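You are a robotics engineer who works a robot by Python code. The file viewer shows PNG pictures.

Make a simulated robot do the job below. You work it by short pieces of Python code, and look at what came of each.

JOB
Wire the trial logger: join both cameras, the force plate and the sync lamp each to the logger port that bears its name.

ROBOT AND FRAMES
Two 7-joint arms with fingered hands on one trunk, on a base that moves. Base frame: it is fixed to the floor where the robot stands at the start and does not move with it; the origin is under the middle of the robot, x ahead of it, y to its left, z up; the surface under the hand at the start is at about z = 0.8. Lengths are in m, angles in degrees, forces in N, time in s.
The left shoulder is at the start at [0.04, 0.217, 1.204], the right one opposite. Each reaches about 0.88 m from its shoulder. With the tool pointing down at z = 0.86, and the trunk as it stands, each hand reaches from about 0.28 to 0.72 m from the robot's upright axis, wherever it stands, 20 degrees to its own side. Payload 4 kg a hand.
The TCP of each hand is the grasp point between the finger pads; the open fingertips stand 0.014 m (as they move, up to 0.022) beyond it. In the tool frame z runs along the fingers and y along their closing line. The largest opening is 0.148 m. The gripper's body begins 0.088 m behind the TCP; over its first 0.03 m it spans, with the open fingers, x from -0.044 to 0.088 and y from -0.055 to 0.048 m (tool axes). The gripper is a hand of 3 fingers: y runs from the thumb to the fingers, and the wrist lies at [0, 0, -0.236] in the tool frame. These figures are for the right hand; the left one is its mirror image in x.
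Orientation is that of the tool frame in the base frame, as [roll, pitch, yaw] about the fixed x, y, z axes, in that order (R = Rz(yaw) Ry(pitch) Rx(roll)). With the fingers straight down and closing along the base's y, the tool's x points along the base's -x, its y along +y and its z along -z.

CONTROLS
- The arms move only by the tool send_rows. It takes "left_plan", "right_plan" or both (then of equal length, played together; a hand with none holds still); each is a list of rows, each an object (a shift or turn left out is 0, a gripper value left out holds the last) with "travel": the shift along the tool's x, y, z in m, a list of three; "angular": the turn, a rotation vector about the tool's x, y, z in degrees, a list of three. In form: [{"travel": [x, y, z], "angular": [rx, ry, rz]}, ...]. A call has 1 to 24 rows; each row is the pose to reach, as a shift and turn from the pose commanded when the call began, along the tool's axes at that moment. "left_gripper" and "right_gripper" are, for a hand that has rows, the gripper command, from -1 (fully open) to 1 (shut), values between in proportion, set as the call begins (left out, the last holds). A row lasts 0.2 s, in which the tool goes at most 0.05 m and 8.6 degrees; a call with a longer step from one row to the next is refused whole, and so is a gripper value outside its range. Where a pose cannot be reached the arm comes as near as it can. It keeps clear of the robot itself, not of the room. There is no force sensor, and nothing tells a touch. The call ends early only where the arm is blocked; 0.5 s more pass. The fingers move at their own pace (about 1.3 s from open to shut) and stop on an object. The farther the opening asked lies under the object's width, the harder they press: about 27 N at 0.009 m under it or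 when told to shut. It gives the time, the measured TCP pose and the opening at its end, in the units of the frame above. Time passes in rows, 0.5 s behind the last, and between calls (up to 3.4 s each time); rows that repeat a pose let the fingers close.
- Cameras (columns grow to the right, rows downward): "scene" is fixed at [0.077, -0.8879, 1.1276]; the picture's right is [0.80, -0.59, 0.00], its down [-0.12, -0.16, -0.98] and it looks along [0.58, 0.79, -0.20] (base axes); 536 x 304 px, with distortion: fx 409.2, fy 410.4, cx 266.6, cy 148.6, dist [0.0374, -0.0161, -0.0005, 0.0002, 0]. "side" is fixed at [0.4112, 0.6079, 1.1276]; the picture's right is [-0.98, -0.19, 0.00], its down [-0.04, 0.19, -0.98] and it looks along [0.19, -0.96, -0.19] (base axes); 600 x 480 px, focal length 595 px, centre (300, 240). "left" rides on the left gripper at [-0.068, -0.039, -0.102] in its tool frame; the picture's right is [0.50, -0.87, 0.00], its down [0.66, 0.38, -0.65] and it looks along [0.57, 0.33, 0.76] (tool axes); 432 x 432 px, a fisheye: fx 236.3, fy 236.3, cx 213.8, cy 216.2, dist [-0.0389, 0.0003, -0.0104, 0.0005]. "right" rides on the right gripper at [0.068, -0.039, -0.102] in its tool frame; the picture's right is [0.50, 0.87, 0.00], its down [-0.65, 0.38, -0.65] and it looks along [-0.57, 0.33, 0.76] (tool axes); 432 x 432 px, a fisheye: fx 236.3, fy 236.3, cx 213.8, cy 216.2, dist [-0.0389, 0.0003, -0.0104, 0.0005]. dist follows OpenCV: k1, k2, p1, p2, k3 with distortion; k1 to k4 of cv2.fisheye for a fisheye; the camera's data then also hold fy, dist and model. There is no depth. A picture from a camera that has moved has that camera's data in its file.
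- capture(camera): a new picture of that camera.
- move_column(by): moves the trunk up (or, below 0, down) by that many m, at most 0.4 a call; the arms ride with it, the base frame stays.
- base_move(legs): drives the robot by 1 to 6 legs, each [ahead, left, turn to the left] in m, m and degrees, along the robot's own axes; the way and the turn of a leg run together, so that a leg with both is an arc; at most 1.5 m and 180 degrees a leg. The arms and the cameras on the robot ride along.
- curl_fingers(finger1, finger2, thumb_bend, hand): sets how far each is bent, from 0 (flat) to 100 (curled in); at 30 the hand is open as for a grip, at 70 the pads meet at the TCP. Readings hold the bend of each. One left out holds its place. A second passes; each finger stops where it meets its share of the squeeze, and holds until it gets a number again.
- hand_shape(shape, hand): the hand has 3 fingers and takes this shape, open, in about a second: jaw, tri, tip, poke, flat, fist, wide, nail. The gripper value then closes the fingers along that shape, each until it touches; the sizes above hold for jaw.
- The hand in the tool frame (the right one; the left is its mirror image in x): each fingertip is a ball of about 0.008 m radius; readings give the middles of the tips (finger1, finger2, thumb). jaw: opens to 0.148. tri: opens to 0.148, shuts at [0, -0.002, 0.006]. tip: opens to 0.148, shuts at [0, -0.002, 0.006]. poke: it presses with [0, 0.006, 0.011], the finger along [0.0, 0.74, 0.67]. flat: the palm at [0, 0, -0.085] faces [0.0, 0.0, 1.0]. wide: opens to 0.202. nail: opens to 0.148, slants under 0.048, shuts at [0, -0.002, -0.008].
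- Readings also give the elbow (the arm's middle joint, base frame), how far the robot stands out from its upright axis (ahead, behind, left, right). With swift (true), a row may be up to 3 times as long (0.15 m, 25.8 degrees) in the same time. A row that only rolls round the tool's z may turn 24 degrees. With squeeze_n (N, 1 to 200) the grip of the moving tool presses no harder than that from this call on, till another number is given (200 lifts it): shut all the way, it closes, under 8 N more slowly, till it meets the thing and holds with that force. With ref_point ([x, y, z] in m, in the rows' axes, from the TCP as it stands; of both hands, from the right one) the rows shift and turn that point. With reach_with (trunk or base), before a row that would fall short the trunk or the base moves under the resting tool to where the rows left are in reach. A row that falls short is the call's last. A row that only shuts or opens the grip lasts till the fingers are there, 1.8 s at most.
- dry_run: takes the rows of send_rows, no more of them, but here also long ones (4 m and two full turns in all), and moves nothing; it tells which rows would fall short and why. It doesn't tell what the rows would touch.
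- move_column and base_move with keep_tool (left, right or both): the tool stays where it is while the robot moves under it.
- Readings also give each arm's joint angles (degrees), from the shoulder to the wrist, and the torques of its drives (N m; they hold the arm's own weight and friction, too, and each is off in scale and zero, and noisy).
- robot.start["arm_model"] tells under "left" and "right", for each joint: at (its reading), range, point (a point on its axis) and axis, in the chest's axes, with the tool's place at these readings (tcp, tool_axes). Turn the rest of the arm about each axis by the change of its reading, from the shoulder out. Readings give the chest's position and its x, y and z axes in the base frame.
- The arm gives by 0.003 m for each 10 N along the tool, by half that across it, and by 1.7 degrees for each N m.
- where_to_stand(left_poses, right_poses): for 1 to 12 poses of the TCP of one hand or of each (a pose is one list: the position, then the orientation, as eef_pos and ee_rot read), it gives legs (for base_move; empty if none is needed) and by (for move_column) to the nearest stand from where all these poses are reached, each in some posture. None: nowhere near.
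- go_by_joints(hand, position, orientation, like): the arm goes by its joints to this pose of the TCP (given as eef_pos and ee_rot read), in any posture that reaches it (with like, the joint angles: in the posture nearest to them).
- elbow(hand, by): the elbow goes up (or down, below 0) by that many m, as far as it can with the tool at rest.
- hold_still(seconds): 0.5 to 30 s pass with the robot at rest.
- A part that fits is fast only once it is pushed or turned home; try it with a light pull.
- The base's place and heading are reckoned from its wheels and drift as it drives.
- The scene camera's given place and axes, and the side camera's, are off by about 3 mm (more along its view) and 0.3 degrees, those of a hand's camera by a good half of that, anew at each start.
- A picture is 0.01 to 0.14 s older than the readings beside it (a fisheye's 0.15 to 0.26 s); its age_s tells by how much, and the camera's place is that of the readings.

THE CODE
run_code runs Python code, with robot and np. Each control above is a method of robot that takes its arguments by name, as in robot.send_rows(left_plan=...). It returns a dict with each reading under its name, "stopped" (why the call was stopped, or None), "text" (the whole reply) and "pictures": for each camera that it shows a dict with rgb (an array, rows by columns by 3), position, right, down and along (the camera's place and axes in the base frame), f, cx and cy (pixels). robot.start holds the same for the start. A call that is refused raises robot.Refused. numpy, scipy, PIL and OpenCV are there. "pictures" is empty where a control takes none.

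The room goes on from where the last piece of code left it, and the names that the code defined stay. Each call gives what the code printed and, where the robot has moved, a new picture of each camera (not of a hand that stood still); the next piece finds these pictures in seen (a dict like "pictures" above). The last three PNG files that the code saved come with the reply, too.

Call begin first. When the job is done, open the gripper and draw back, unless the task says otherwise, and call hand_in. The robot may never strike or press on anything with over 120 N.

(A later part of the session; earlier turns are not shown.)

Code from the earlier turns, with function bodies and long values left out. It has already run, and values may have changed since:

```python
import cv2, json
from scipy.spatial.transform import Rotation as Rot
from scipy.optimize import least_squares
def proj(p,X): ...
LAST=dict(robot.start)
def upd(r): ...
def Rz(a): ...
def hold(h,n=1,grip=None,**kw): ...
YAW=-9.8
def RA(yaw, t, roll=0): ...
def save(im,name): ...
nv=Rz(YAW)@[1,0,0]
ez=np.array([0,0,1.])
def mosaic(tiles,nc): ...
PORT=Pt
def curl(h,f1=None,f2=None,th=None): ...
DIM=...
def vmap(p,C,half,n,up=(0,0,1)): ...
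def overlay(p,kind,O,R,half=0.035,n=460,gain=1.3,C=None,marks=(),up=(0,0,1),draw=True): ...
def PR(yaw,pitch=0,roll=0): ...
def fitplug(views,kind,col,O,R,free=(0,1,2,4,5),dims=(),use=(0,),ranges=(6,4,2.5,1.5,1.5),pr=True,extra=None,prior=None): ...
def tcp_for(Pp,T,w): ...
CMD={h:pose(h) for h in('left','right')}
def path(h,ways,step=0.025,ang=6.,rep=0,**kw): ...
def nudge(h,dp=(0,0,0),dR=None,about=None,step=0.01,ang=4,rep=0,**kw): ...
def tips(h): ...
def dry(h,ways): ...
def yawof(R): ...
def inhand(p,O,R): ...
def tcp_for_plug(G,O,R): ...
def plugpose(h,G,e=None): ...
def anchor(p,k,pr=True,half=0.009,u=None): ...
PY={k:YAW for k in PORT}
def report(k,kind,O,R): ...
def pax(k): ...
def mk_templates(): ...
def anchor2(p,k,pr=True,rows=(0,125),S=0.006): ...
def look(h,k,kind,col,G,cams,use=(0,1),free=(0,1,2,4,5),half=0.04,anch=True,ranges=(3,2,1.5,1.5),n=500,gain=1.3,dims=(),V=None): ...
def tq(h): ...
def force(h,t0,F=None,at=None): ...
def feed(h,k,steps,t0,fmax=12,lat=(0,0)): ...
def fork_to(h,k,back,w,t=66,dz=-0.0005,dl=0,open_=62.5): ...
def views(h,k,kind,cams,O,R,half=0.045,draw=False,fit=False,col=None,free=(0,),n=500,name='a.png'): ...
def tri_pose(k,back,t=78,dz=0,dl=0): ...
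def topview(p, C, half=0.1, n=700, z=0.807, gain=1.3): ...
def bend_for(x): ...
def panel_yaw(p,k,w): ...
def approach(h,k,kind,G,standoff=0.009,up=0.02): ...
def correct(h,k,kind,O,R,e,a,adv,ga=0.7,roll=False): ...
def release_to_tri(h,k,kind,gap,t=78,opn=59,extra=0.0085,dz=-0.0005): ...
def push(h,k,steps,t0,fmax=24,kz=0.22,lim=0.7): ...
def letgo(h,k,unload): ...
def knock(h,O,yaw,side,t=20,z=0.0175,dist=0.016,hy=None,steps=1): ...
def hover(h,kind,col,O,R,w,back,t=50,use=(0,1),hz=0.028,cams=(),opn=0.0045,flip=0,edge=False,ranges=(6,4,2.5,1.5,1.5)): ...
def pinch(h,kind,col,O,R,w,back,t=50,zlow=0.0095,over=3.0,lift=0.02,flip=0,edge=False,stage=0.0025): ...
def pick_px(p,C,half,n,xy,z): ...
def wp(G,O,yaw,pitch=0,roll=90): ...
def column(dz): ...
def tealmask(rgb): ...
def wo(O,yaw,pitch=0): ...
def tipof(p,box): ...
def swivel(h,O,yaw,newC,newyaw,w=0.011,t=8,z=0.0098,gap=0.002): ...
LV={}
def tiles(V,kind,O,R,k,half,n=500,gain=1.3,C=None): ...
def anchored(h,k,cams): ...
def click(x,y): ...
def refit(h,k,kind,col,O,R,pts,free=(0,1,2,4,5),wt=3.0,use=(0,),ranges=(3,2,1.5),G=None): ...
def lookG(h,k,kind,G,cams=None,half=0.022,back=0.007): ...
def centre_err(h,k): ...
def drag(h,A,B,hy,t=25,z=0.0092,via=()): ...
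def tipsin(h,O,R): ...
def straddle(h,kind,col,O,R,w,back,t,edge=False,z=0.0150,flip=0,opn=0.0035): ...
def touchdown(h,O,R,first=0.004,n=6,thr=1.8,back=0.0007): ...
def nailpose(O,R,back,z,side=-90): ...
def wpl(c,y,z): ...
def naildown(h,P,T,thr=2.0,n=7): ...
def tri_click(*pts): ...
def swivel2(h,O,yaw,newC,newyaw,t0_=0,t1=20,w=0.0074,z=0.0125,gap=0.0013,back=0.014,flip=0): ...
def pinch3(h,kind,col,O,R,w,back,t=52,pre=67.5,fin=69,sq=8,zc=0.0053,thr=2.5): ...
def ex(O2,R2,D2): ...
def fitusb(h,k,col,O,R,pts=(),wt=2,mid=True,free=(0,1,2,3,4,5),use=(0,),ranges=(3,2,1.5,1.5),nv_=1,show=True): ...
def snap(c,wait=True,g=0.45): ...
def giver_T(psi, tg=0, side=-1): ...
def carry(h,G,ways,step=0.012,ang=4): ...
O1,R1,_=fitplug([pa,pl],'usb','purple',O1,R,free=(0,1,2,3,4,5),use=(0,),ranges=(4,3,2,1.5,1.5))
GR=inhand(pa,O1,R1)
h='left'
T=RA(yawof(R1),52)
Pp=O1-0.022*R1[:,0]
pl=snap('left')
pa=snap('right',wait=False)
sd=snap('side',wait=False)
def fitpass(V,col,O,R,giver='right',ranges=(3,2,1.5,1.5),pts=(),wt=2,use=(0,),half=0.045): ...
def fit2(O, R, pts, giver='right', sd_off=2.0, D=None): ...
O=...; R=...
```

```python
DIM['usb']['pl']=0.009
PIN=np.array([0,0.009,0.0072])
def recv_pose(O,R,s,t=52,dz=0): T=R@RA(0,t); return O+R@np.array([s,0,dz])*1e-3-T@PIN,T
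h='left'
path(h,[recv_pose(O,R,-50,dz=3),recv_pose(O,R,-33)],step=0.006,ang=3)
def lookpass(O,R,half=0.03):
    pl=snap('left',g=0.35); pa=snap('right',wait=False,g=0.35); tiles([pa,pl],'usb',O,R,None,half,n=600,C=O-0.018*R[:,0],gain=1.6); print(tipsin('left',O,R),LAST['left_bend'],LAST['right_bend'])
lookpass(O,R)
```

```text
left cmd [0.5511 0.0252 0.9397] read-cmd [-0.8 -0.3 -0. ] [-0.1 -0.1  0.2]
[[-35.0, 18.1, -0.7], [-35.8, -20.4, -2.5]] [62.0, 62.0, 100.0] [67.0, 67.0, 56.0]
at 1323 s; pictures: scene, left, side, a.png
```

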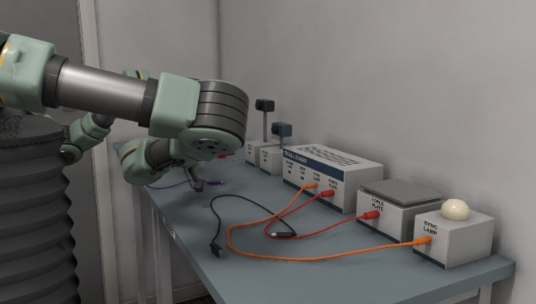

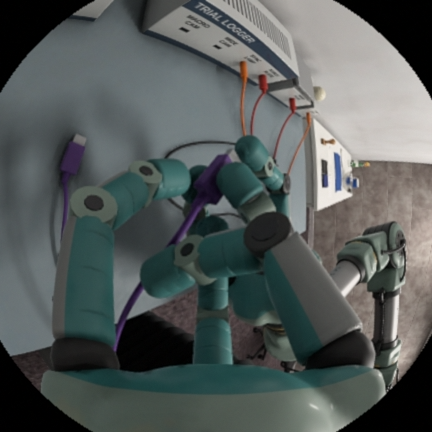

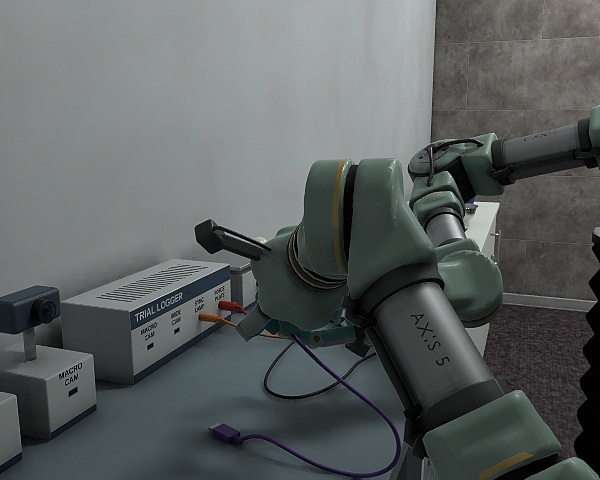

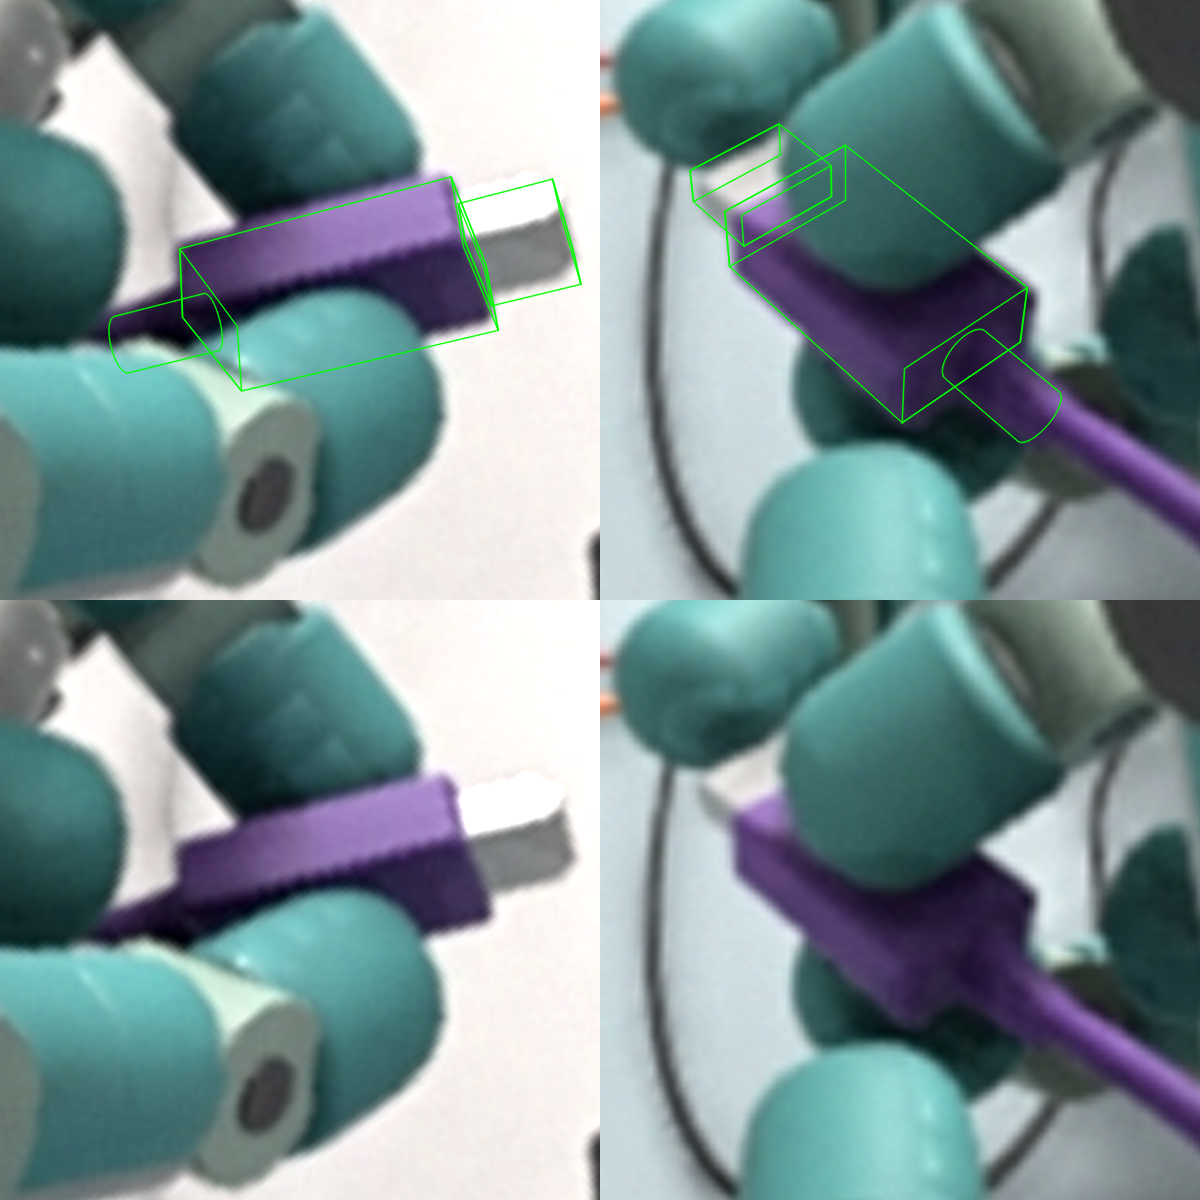

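```python
O,R,d=fit2(O,R,[((449,773),(0,-8,4)),((463,829),(0,-8,-4)),((494,916),(0,8,-4)),((175,842),(-27.5,-8,4)),((178,900),(-27.5,-8,-4)),
 ((733,813),(0,8,4)),((735,868),(0,8,-4)),((910,1028),(-27.5,8,-4)),((1035,892),(-27.5,-8,4)),((1031,945),(-27.5,-8,-4))])
Pn,Tn=recv_pose(O,R,-21.5); Pe,Te=LV['V'][1]['tcp']
t0=tq(h); t0r=tq('right')
nudge(h,Pn-Pe,Tn@Te.T,about=CMD[h][0],step=0.004,free=False); print(np.round(force(h,t0),1),np.round(force('right',t0r),1))
lookpass(O,R)
```

```text
O [ 0.5683 -0.0029  0.9322] ypr [-57.1  -7.   -3.9] offset [ 0.4 -0.9  0.9] res px [-0.7  1.5  0.7 -0.1  0.1 -0.3 -0.5  0.3  0.4 -1.1 -0.1 -0.2  0.   0.1  0.1  0.2  0.1  0.3 -0.  -0.4] sd [0.3 1.  0.9 1.3 1.2 1.  0.8 1.2 1. ]
right tips [[-12.3, -0.4, -11.5], [-11.2, -0.8, 8.8]]
left tips [[-33.9, 18.4, -0.5], [-34.9, -20.1, -2.6]]
left cmd [0.5567 0.0169 0.9411] read-cmd [-0.   0.  -0.4] [ 0.2 -0.  -0.1]
[ 0.4 -1.  -0.4] [-0.2 -0.3 -0.1]
[[-23.7, 18.8, -0.7], [-24.6, -19.7, -2.4]] [62.0, 62.0, 100.0] [67.0, 67.0, 56.0]
at 1328 s; pictures: scene, left, side, b.png, a.png
```

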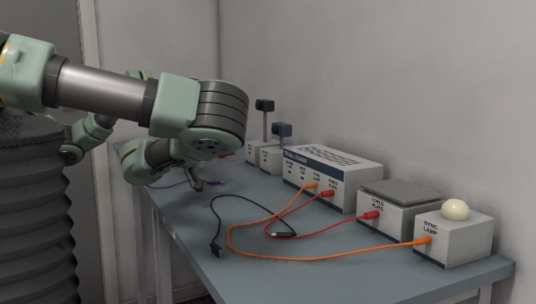

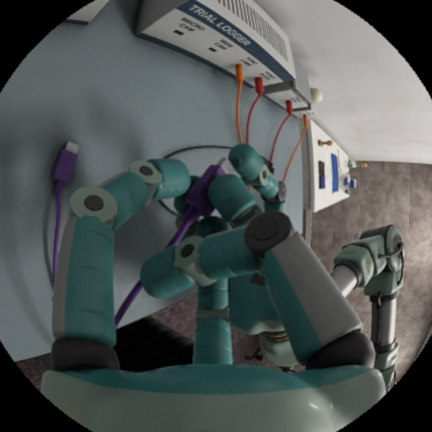

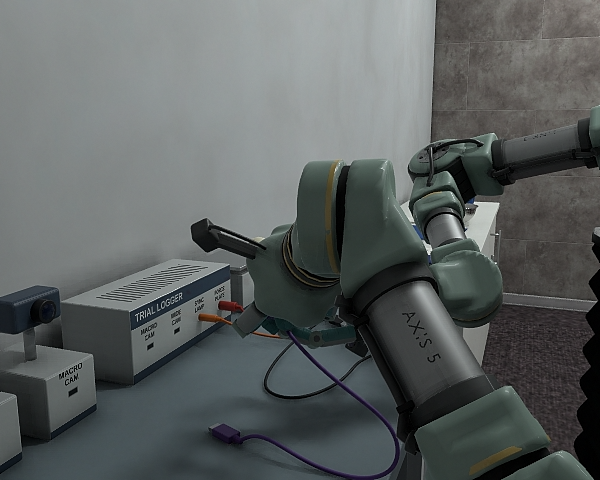

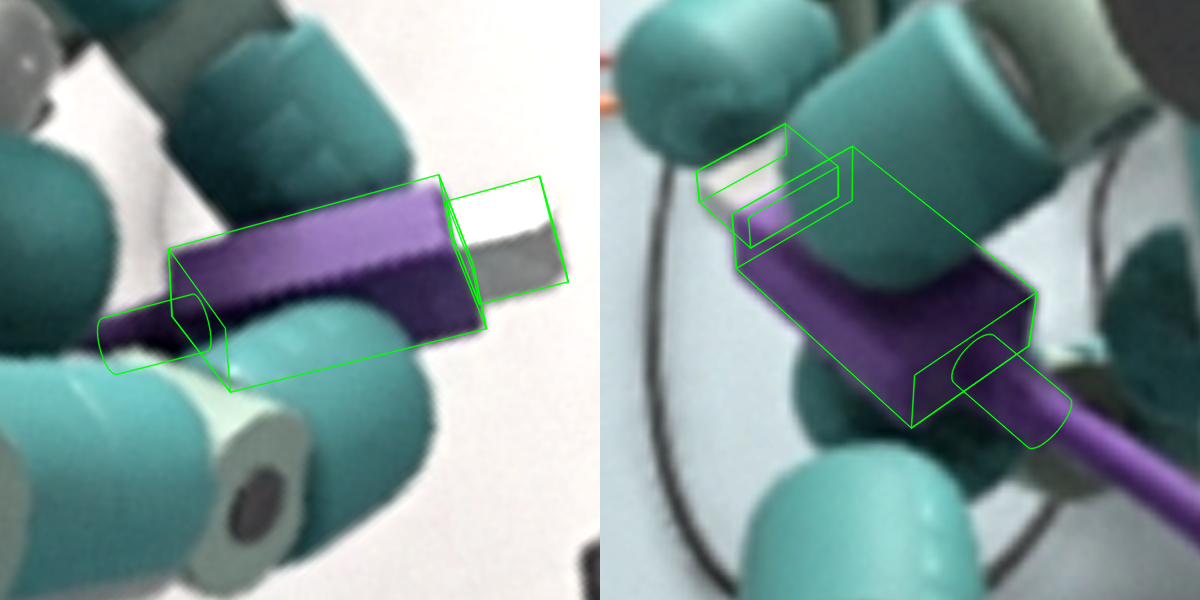

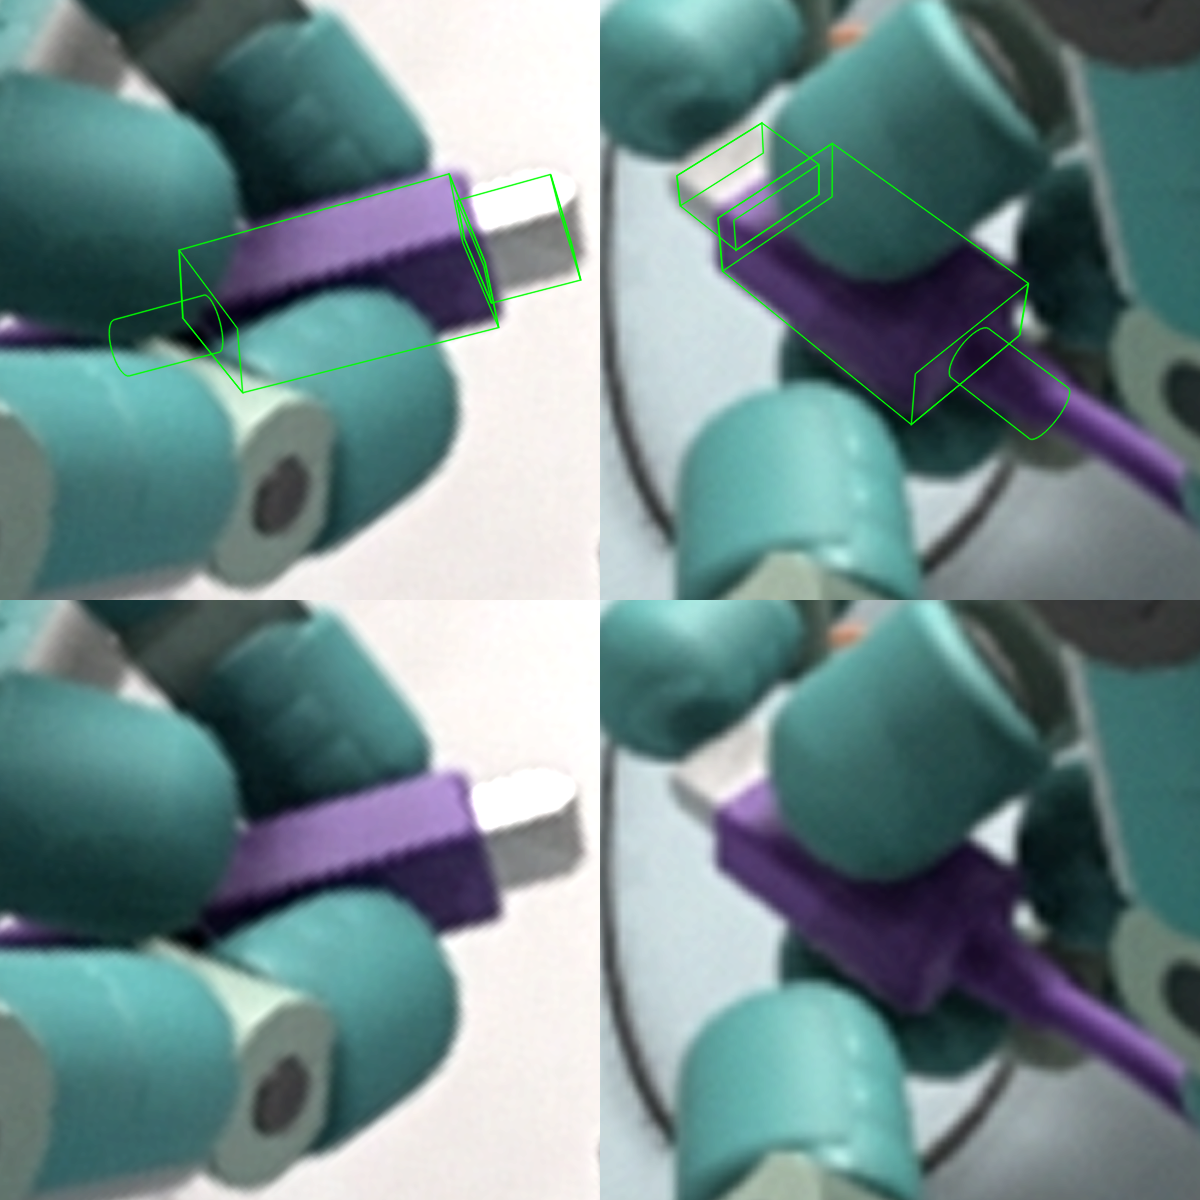

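```python
O,R,d=fit2(O,R,[((462,769),(0,-8,4)),((477,828),(0,-8,-4)),((503,914),(0,8,-4)),
 ((714,811),(0,8,4)),((718,867),(0,8,-4)),((912,1015),(-27.5,8,-4)),((1021,875),(-27.5,-8,4)),((1016,925),(-27.5,-8,-4))])
def balls(O,R,d,giver='right',name='a.png'):
    V=LV['V']; n=LV['n']; out=[]
    X=[]
    for q in V:
        if q['cam'] in CMD: Pt,Tt=q['tcp']; X+=list(Pt+np.array(LAST[q['cam']+'_fingertips'][:2])@Tt.T-(d if q['cam']==giver else 0))
    for q in V:
        if q['cam']==giver: q=dict(q,position=q['position']-d)
        im=overlay(q,'usb',O,R,LV['half'],n,C=LV['C'],gain=1.6,marks=X); f,_=vmap(q,LV['C'],LV['half'],n); L=np.linalg.norm(LV['C']-q['position'])
        for x in X:
            u=f(x)[0]; cv2.circle(im,(int(u[0]),int(u[1])),int(0.008/LV['half']*n/2*L/np.linalg.norm(x-q['position'])),(255,255,0),1)
        out.append(im)
    save(np.hstack(out),name)
balls(O,R,d)
```

```text
O [ 0.5688 -0.0039  0.9322] ypr [-55.   -7.5  -2.9] offset [-0.1  0.   1. ] res px [-0.5  1.1  0.5 -0.3  0.  -0.3 -0.3  0.   0.2 -0.2  0.  -0.1  0.2  0.6 -0.1 -0.3] sd [0.3 1.  0.9 1.5 1.6 1.  1.3 1.2 1. ]
right tips [[-12.5, -0.1, -11.4], [-11.2, -0.1, 8.9]]
left tips [[-24.1, 19.8, -0.6], [-26.4, -18.7, -1.5]]
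at 1328 s; pictures: b.png, a.png
```

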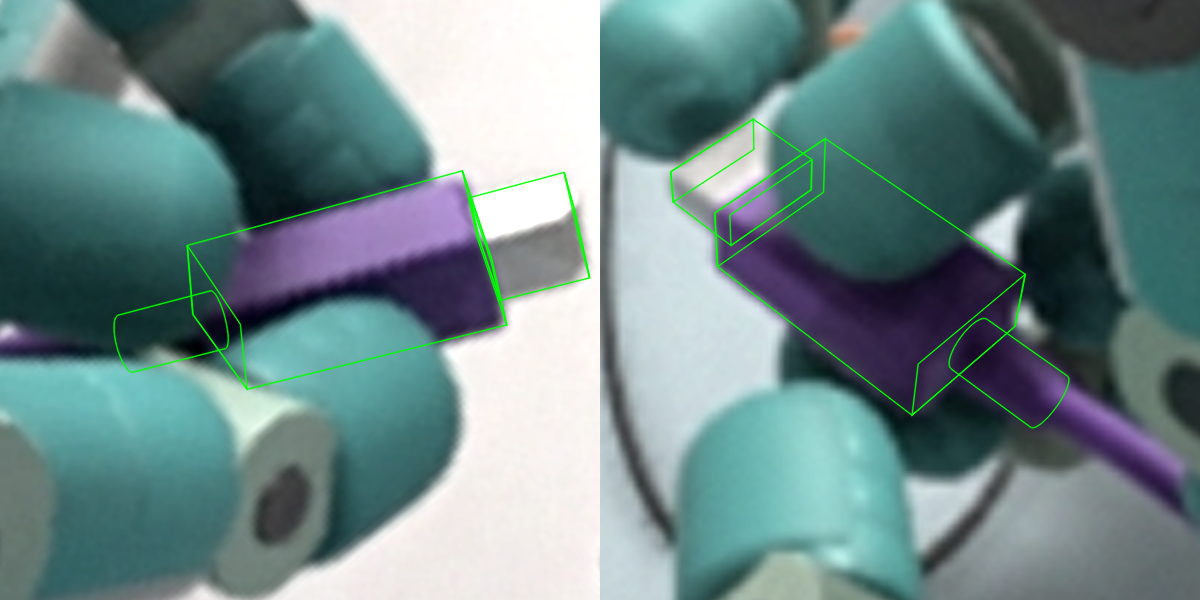

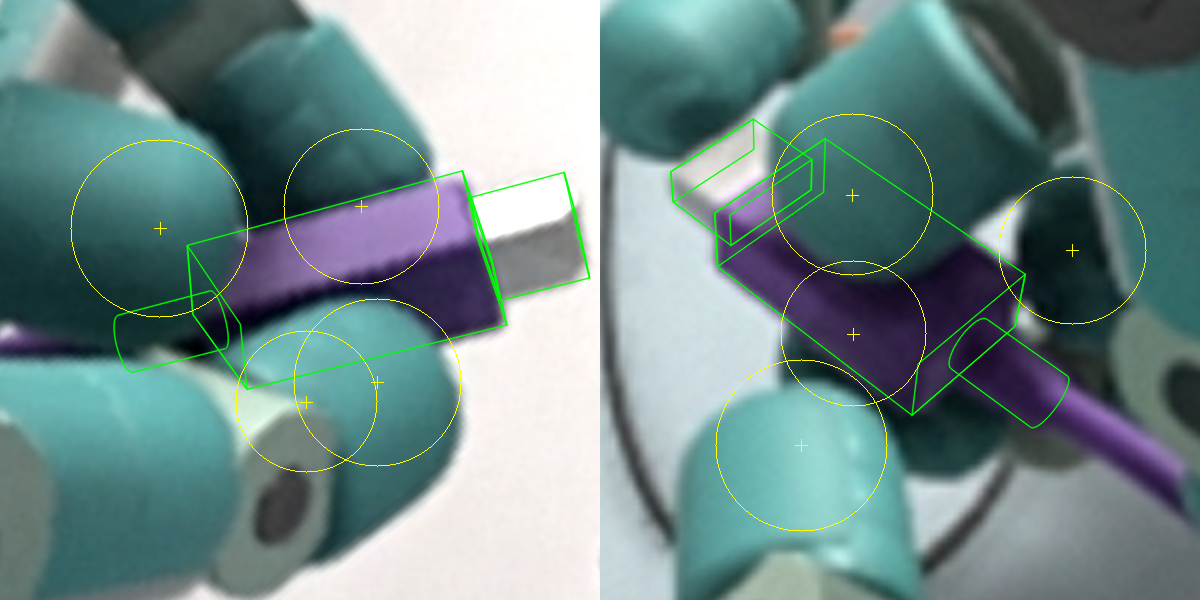

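```python
c=tips(h)[:2].mean(0)
nudge(h,R@np.array([0.0018,-0.0003,0.0002]),Rz(1.5),about=c,free=False,step=0.003)
hold(h,1,squeeze_n=14); curl(h,64,64); curl(h,67.5,67.5)
lookpass(O,R)
```

```text
left cmd [0.5575 0.0153 0.9416] read-cmd [ 0.3  0.2 -0.9] [0.2 0.  0. ]
bend [64.0, 63.0, 100.0] tips [[-0.016, 0.0093, 0.0065], [0.0163, 0.0103, 0.0061], [-0.0001, 0.0295, -0.0373]] w 0.0364
bend [66.0, 65.0, 100.0] tips [[-0.0127, 0.0074, 0.0059], [0.0143, 0.0065, 0.0075], [0.0005, 0.0295, -0.039]] w 0.0373
[[-20.8, 13.9, 2.0], [-19.3, -13.2, 2.3]] [66.0, 65.0, 100.0] [67.0, 67.0, 56.0]
at 1336 s; pictures: scene, side, a.png
```

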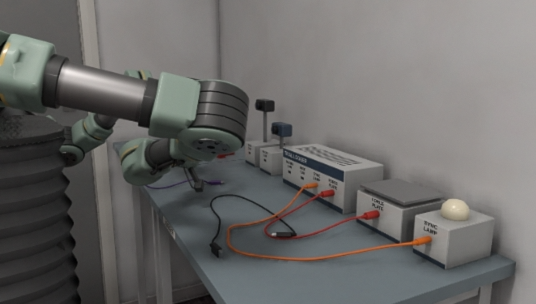

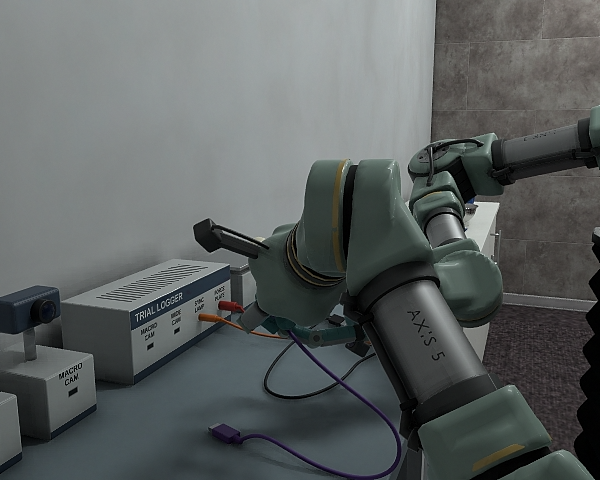

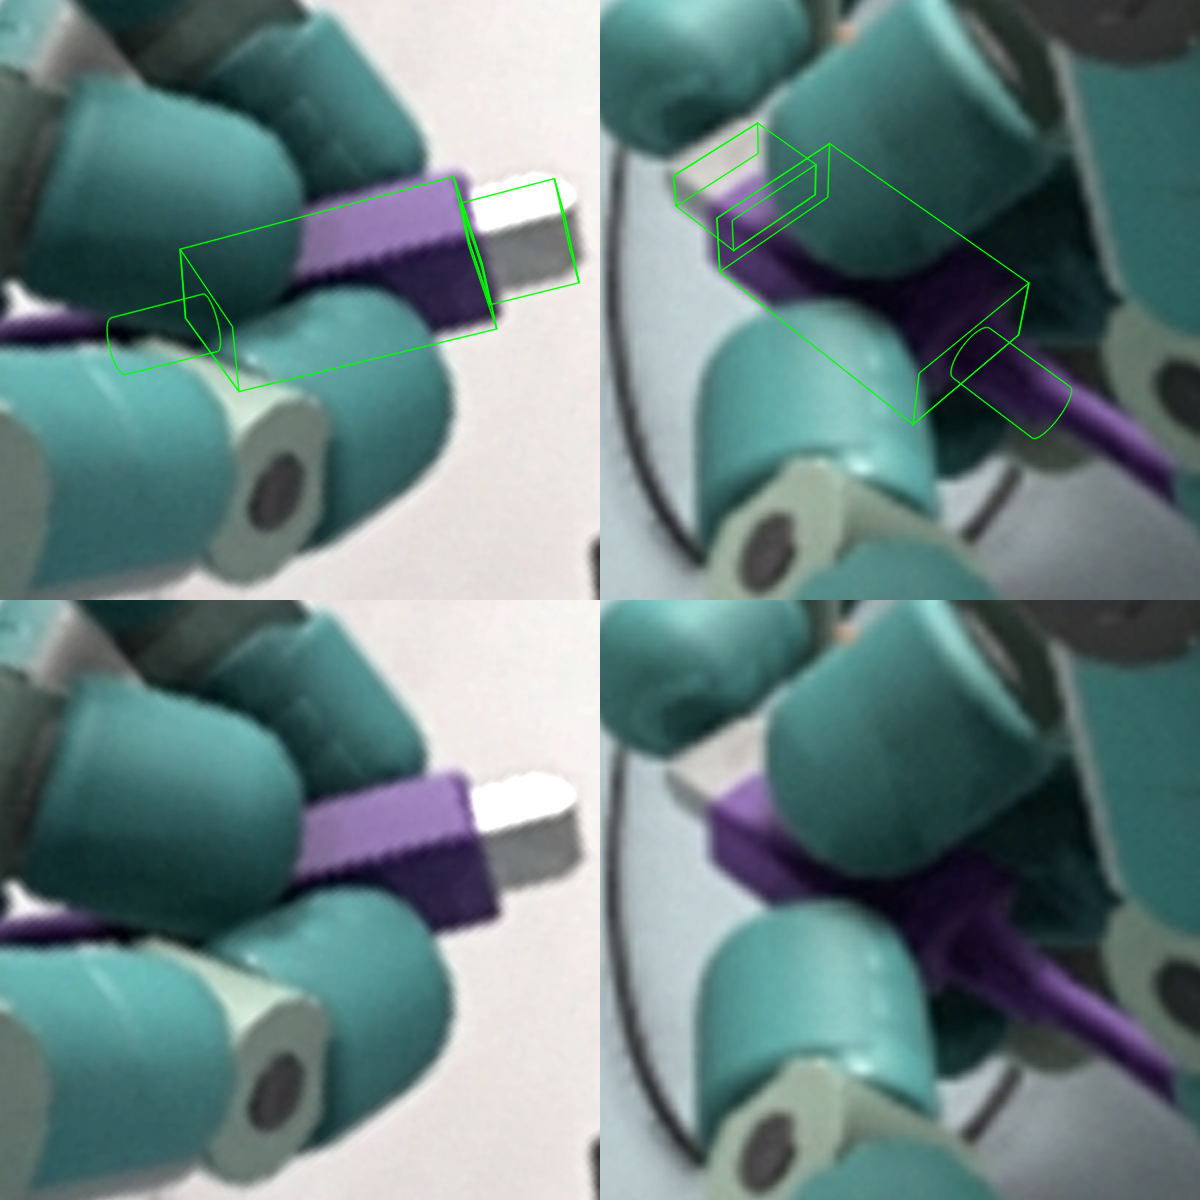

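```python
for i in range(2):
    hold(h,1); print(LAST['left_bend'],LAST['left_fingertips'][:2],LAST['right_fingertips'][:2])
O,R,d=fit2(O,R,[((462,769),(0,-8,4)),((477,828),(0,-8,-4)),((503,914),(0,8,-4)),
 ((708,804),(0,8,4)),((712,860),(0,8,-4)),((1017,870),(-27.5,-8,4)),((1013,922),(-27.5,-8,-4))])
balls(O,R,d)
```

```text
[66.0, 65.0, 100.0] [[-0.0127, 0.0074, 0.0059], [0.0143, 0.0065, 0.0075]] [[0.0094, 0.0042, 0.0082], [-0.0108, 0.0033, 0.0087]]
[66.0, 65.0, 100.0] [[-0.0127, 0.0074, 0.0059], [0.0143, 0.0065, 0.0075]] [[0.0094, 0.0042, 0.0082], [-0.0108, 0.0033, 0.0087]]
O [ 0.5694 -0.0046  0.9333] ypr [-55.7  -6.7  -2.9] offset [0.2 0.2 0.4] res px [-0.5  0.9  0.6 -0.3 -0.  -0.3 -0.1 -0.1  0.1 -0.   0.1  0.5 -0.1 -0.4] sd [0.3 1.1 1.  1.6 1.9 1.4 1.2 1.2 1. ]
right tips [[-13.5, -0.3, -10.9], [-10.5, -0.9, 9.1]]
left tips [[-22.0, 13.5, 0.9], [-20.2, -13.5, 1.1]]
at 1336 s; pictures: scene, side, b.png, a.png
```

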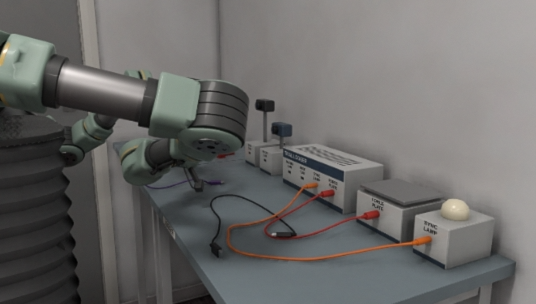

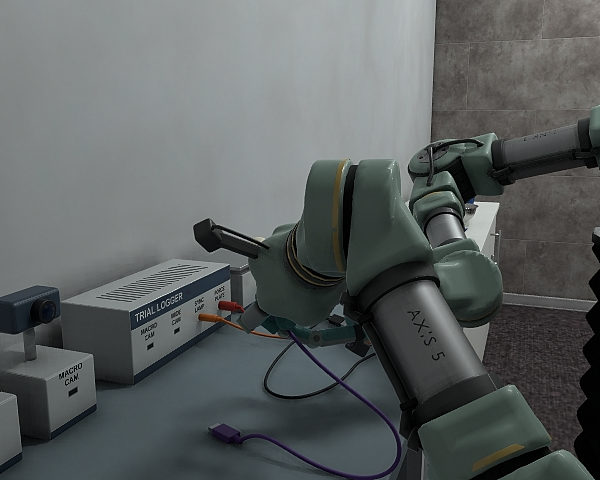

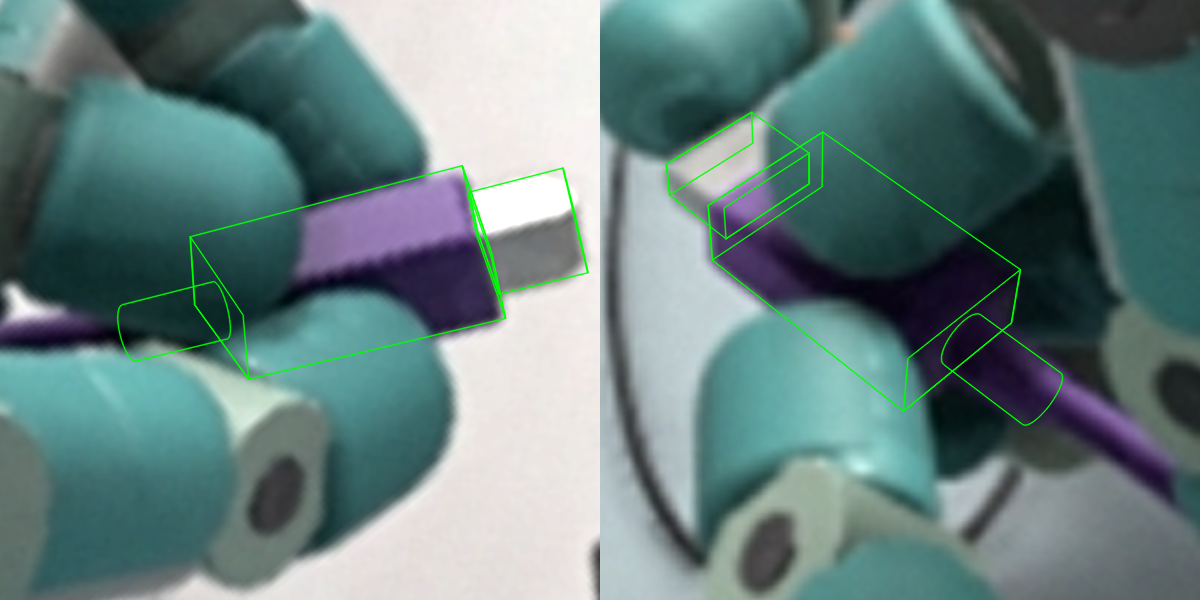

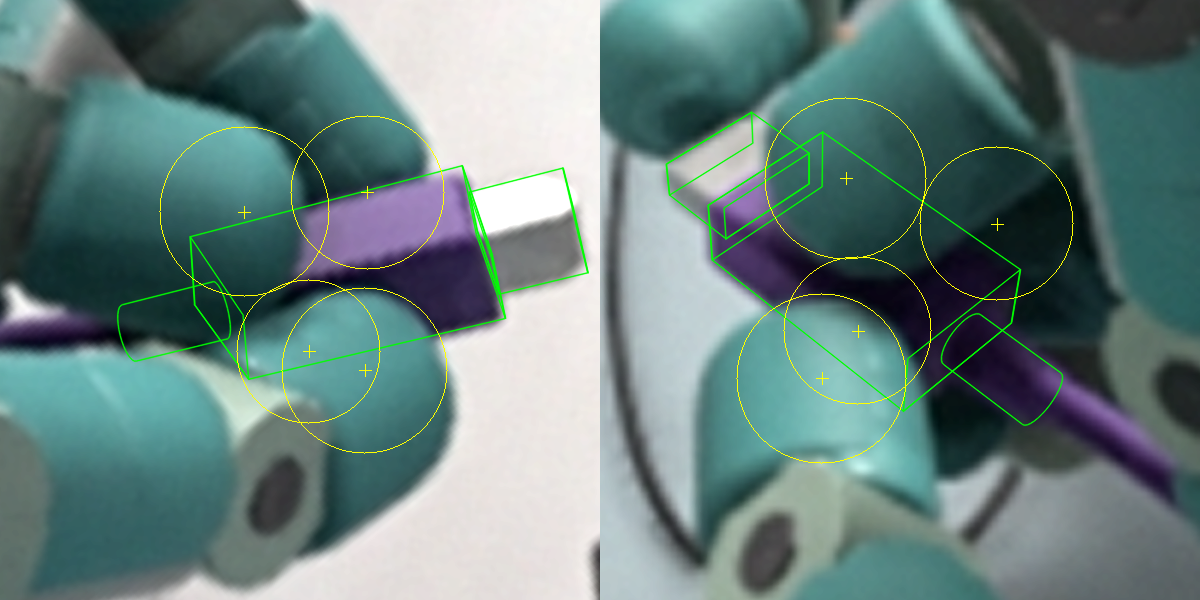

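```python
GL=inhand(LV['V'][1],O,R)
curl('right',65,65); curl('right',61,61)
nudge('right',R[:,0]*0.006-R[:,1]*0.012,step=0.005); nudge('right',R[:,0]*0.02-R[:,1]*0.035,step=0.012)
pl=snap('left',g=0.35); pa=snap('right',wait=False,g=0.35); O,R=plugpose('left',GL,pl['tcp'])
tiles([pl,pa],'usb',O,R,None,0.03,n=600,C=O-0.014*R[:,0],gain=1.6); print(LAST['left_bend'],LAST['left_fingertips'])
```

```text
bend [65.0, 65.0, 56.0] tips [[0.0153, 0.0086, 0.0056], [-0.0147, 0.0092, 0.0058], [0.0001, -0.0343, 0.0063]] w 0.0295
bend [61.0, 61.0, 56.0] tips [[0.0204, 0.0115, 0.0065], [-0.0207, 0.0123, 0.0052], [0.0001, -0.0343, 0.0063]] w 0.0357
right cmd [ 0.5501 -0.0136  0.9321] read-cmd [ 1.   1.4 -0.3] [0.  0.2 0.1]
right cmd [ 0.5323 -0.0496  0.936 ] read-cmd [-0.  -0.6 -1. ] [-0.1  0.2 -0.2]
[66.0, 65.0, 100.0] [[-0.0129, 0.0059, 0.0056], [0.0143, 0.0065, 0.0075], [-0.0005, 0.0283, -0.038]]
at 1342 s; pictures: scene, right, side, a.png
```

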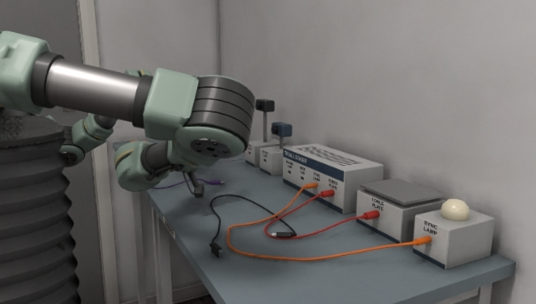

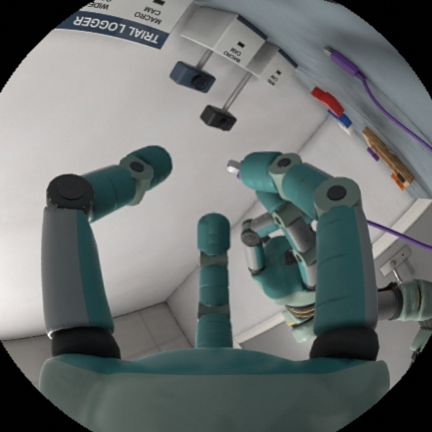

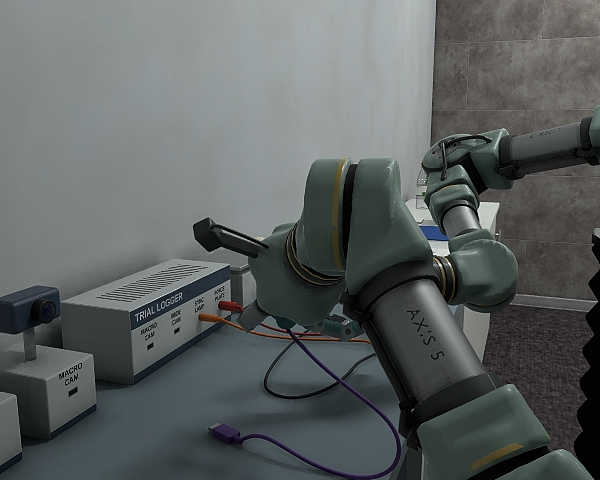

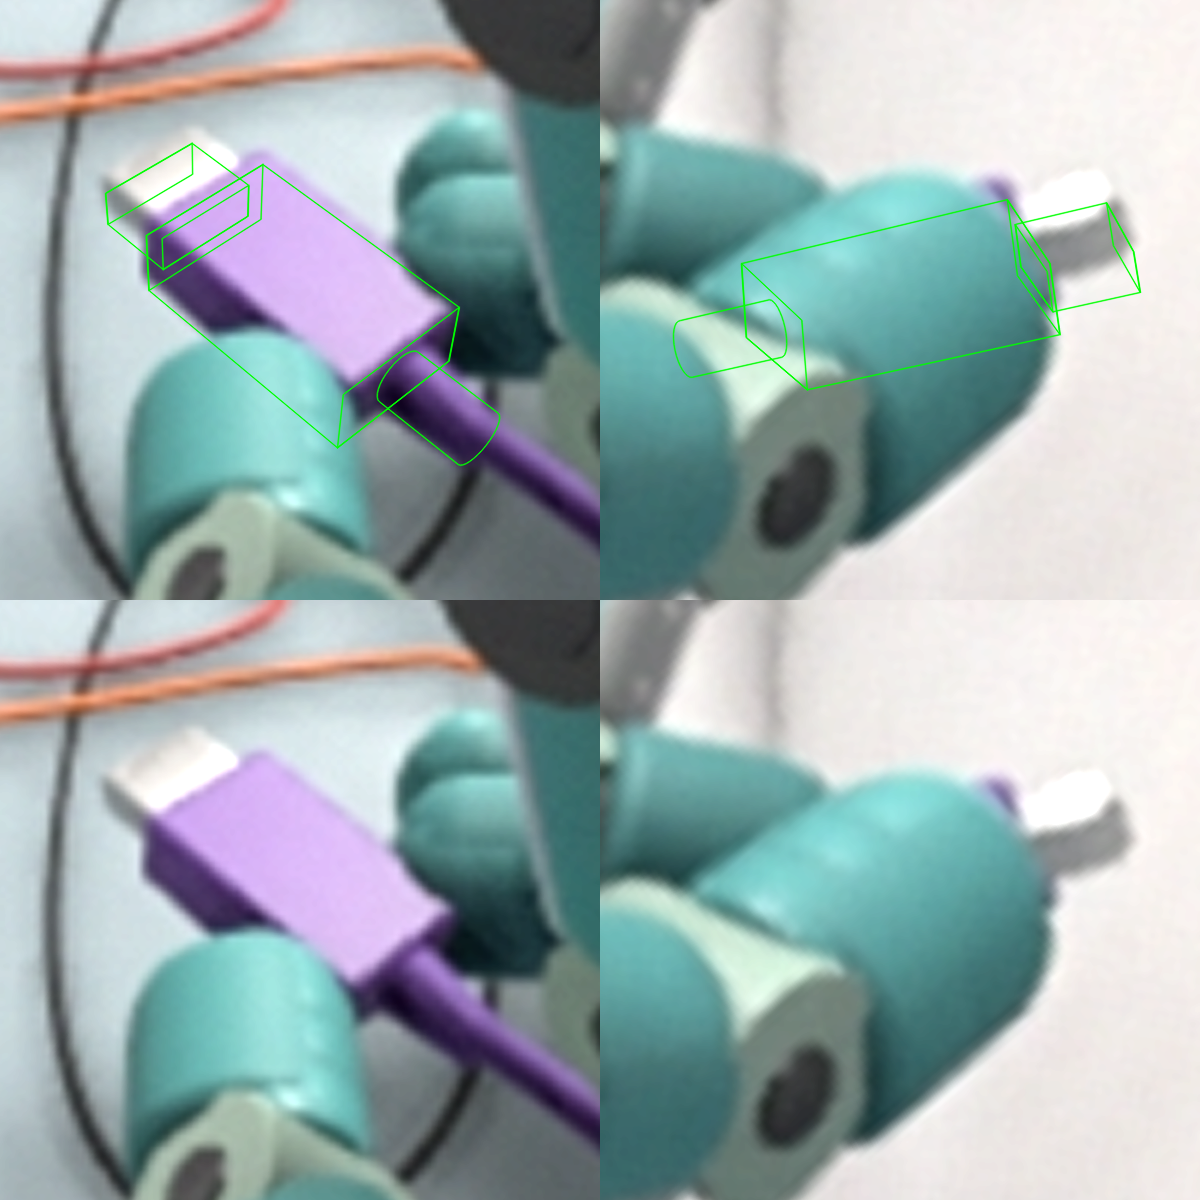

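```python
nudge('right',R[:,0]*0.04+ez*0.035,step=0.015)
pl=snap('left',g=0.35); pa=snap('right',wait=False,g=0.35); O,R=plugpose('left',GL,pl['tcp'])
tiles([pl,pa],'usb',O,R,None,0.03,n=600,C=O-0.014*R[:,0],gain=1.1)
G,O,R,e,a=fitusb('left',None,'purple',O,R,show=False)
tiles([pl,pa],'usb',O,R,None,0.03,n=600,C=LV['C'],gain=1.1)
```

```text
right cmd [ 0.5546 -0.0822  0.9757] read-cmd [-0.4  1.4 -0.1] [0.  0.1 0.1]
O [ 0.5695 -0.0038  0.9364] ypr [-54.5 -11.3  -0.8] {} n [58] med 0.10 sd [0.3  0.45 0.56 2.6  1.58 1.26]
res [] pinch centre in plug [-20.3   0.1   0.3]
at 1344 s; pictures: scene, right, side, a.png
```

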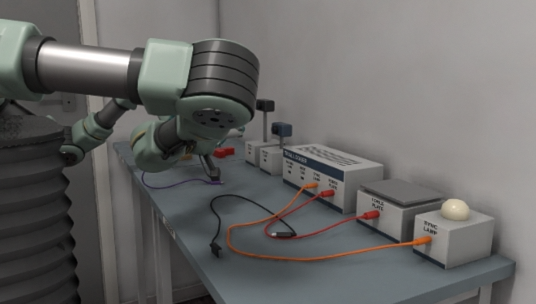

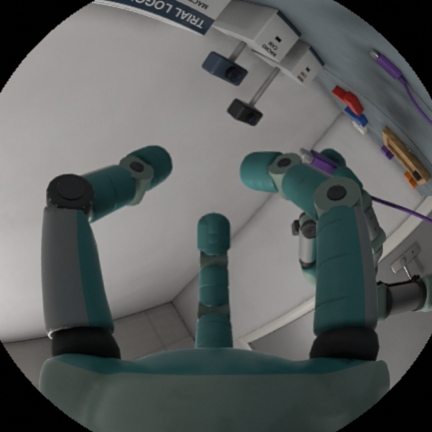

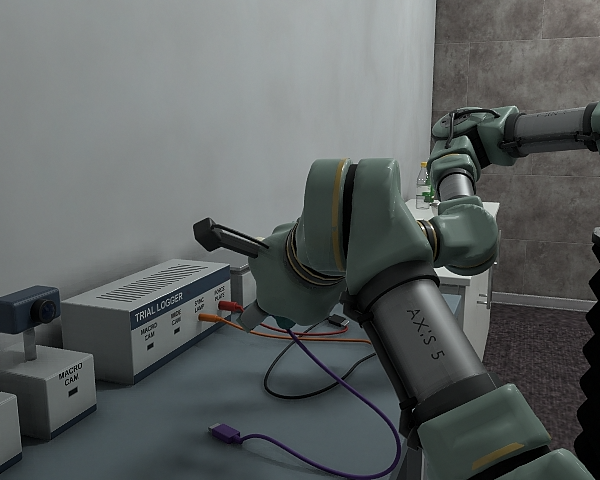

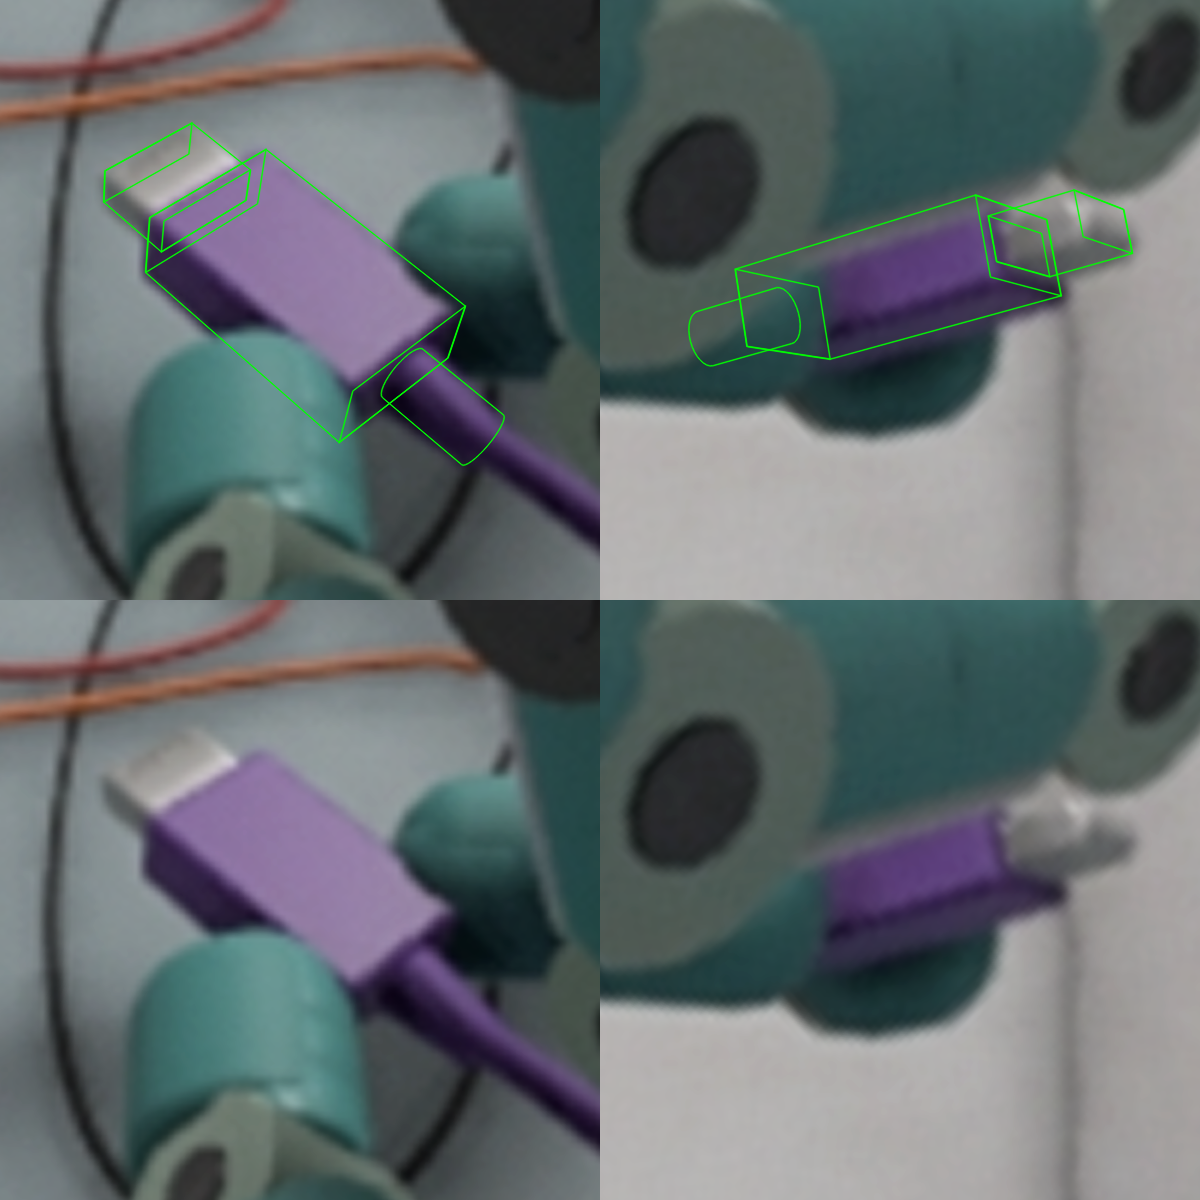

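```python
h='left'; k='Dm'; F=PR(PY[k])
_,_,D=fitplug([pl],'usb','purple',O,R,free=(0,1,5),dims=('w','L'),ranges=(1.5,1.5))
r=upd(robot.elbow(hand='left',by=0.08)); print(r['left_elbow'],r['left_joint angles'])
carry(h,G,[([0.62,0.04,0.91],PR(-35,-4,0)),([0.70,0.072,0.865],PR(YAW)),(PORT[k]-nv*0.03,F),(PORT[k]-nv*0.018,F)],step=0.015,ang=4)
print(LAST['left_joint angles'],LAST['left_elbow'],LAST['left_bend'])
O,R,e,a=lookG(h,k,'usb',G,half=0.026,back=0.014)
G,O,R,e,a=fitusb(h,k,'purple',O,R)
```

```text
O [ 0.5696 -0.0037  0.9364] ypr [-53.5 -11.3  -0.9] {'w': np.float64(15.78), 'L': np.float64(27.5)} n [58] med 0.08 sd [0.1  0.14 0.93 0.16 0.27]
[0.3051, 0.4107, 0.9688] [55.1, 35.4, -53.4, 112.4, 79.7, -63.0, -153.0]
left cmd [0.7295 0.0685 0.8498] read-cmd [-1.4  0.1 -0.1] [ 0.  -0.2 -0.2]
[59.8, 17.5, -58.4, 78.3, 49.2, -74.9, -115.9] [0.3542, 0.3009, 0.9644] [66.0, 65.0, 100.0]
left anchor shift mm [-0.3  0.5 -0.8] ncc 0.98
tip (ahead,left,up) mm [-10.06   0.31  -0.87] yaw,pitch(down+),roll [-0.1 -0.1  0. ]
O [0.7492 0.0645 0.8411] ypr [-8.7 -3.9  3.6] {} n [60] med 0.08 sd [0.34 0.59 0.71 2.24 1.81 1.56]
res [] pinch centre in plug [-20.4   0.1   0.2]
tip (ahead,left,up) mm [-10.11   0.94   1.23] yaw,pitch(down+),roll [ 1.1 -3.9  3.6]
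at 1350 s; pictures: scene, left, side, a.png
```

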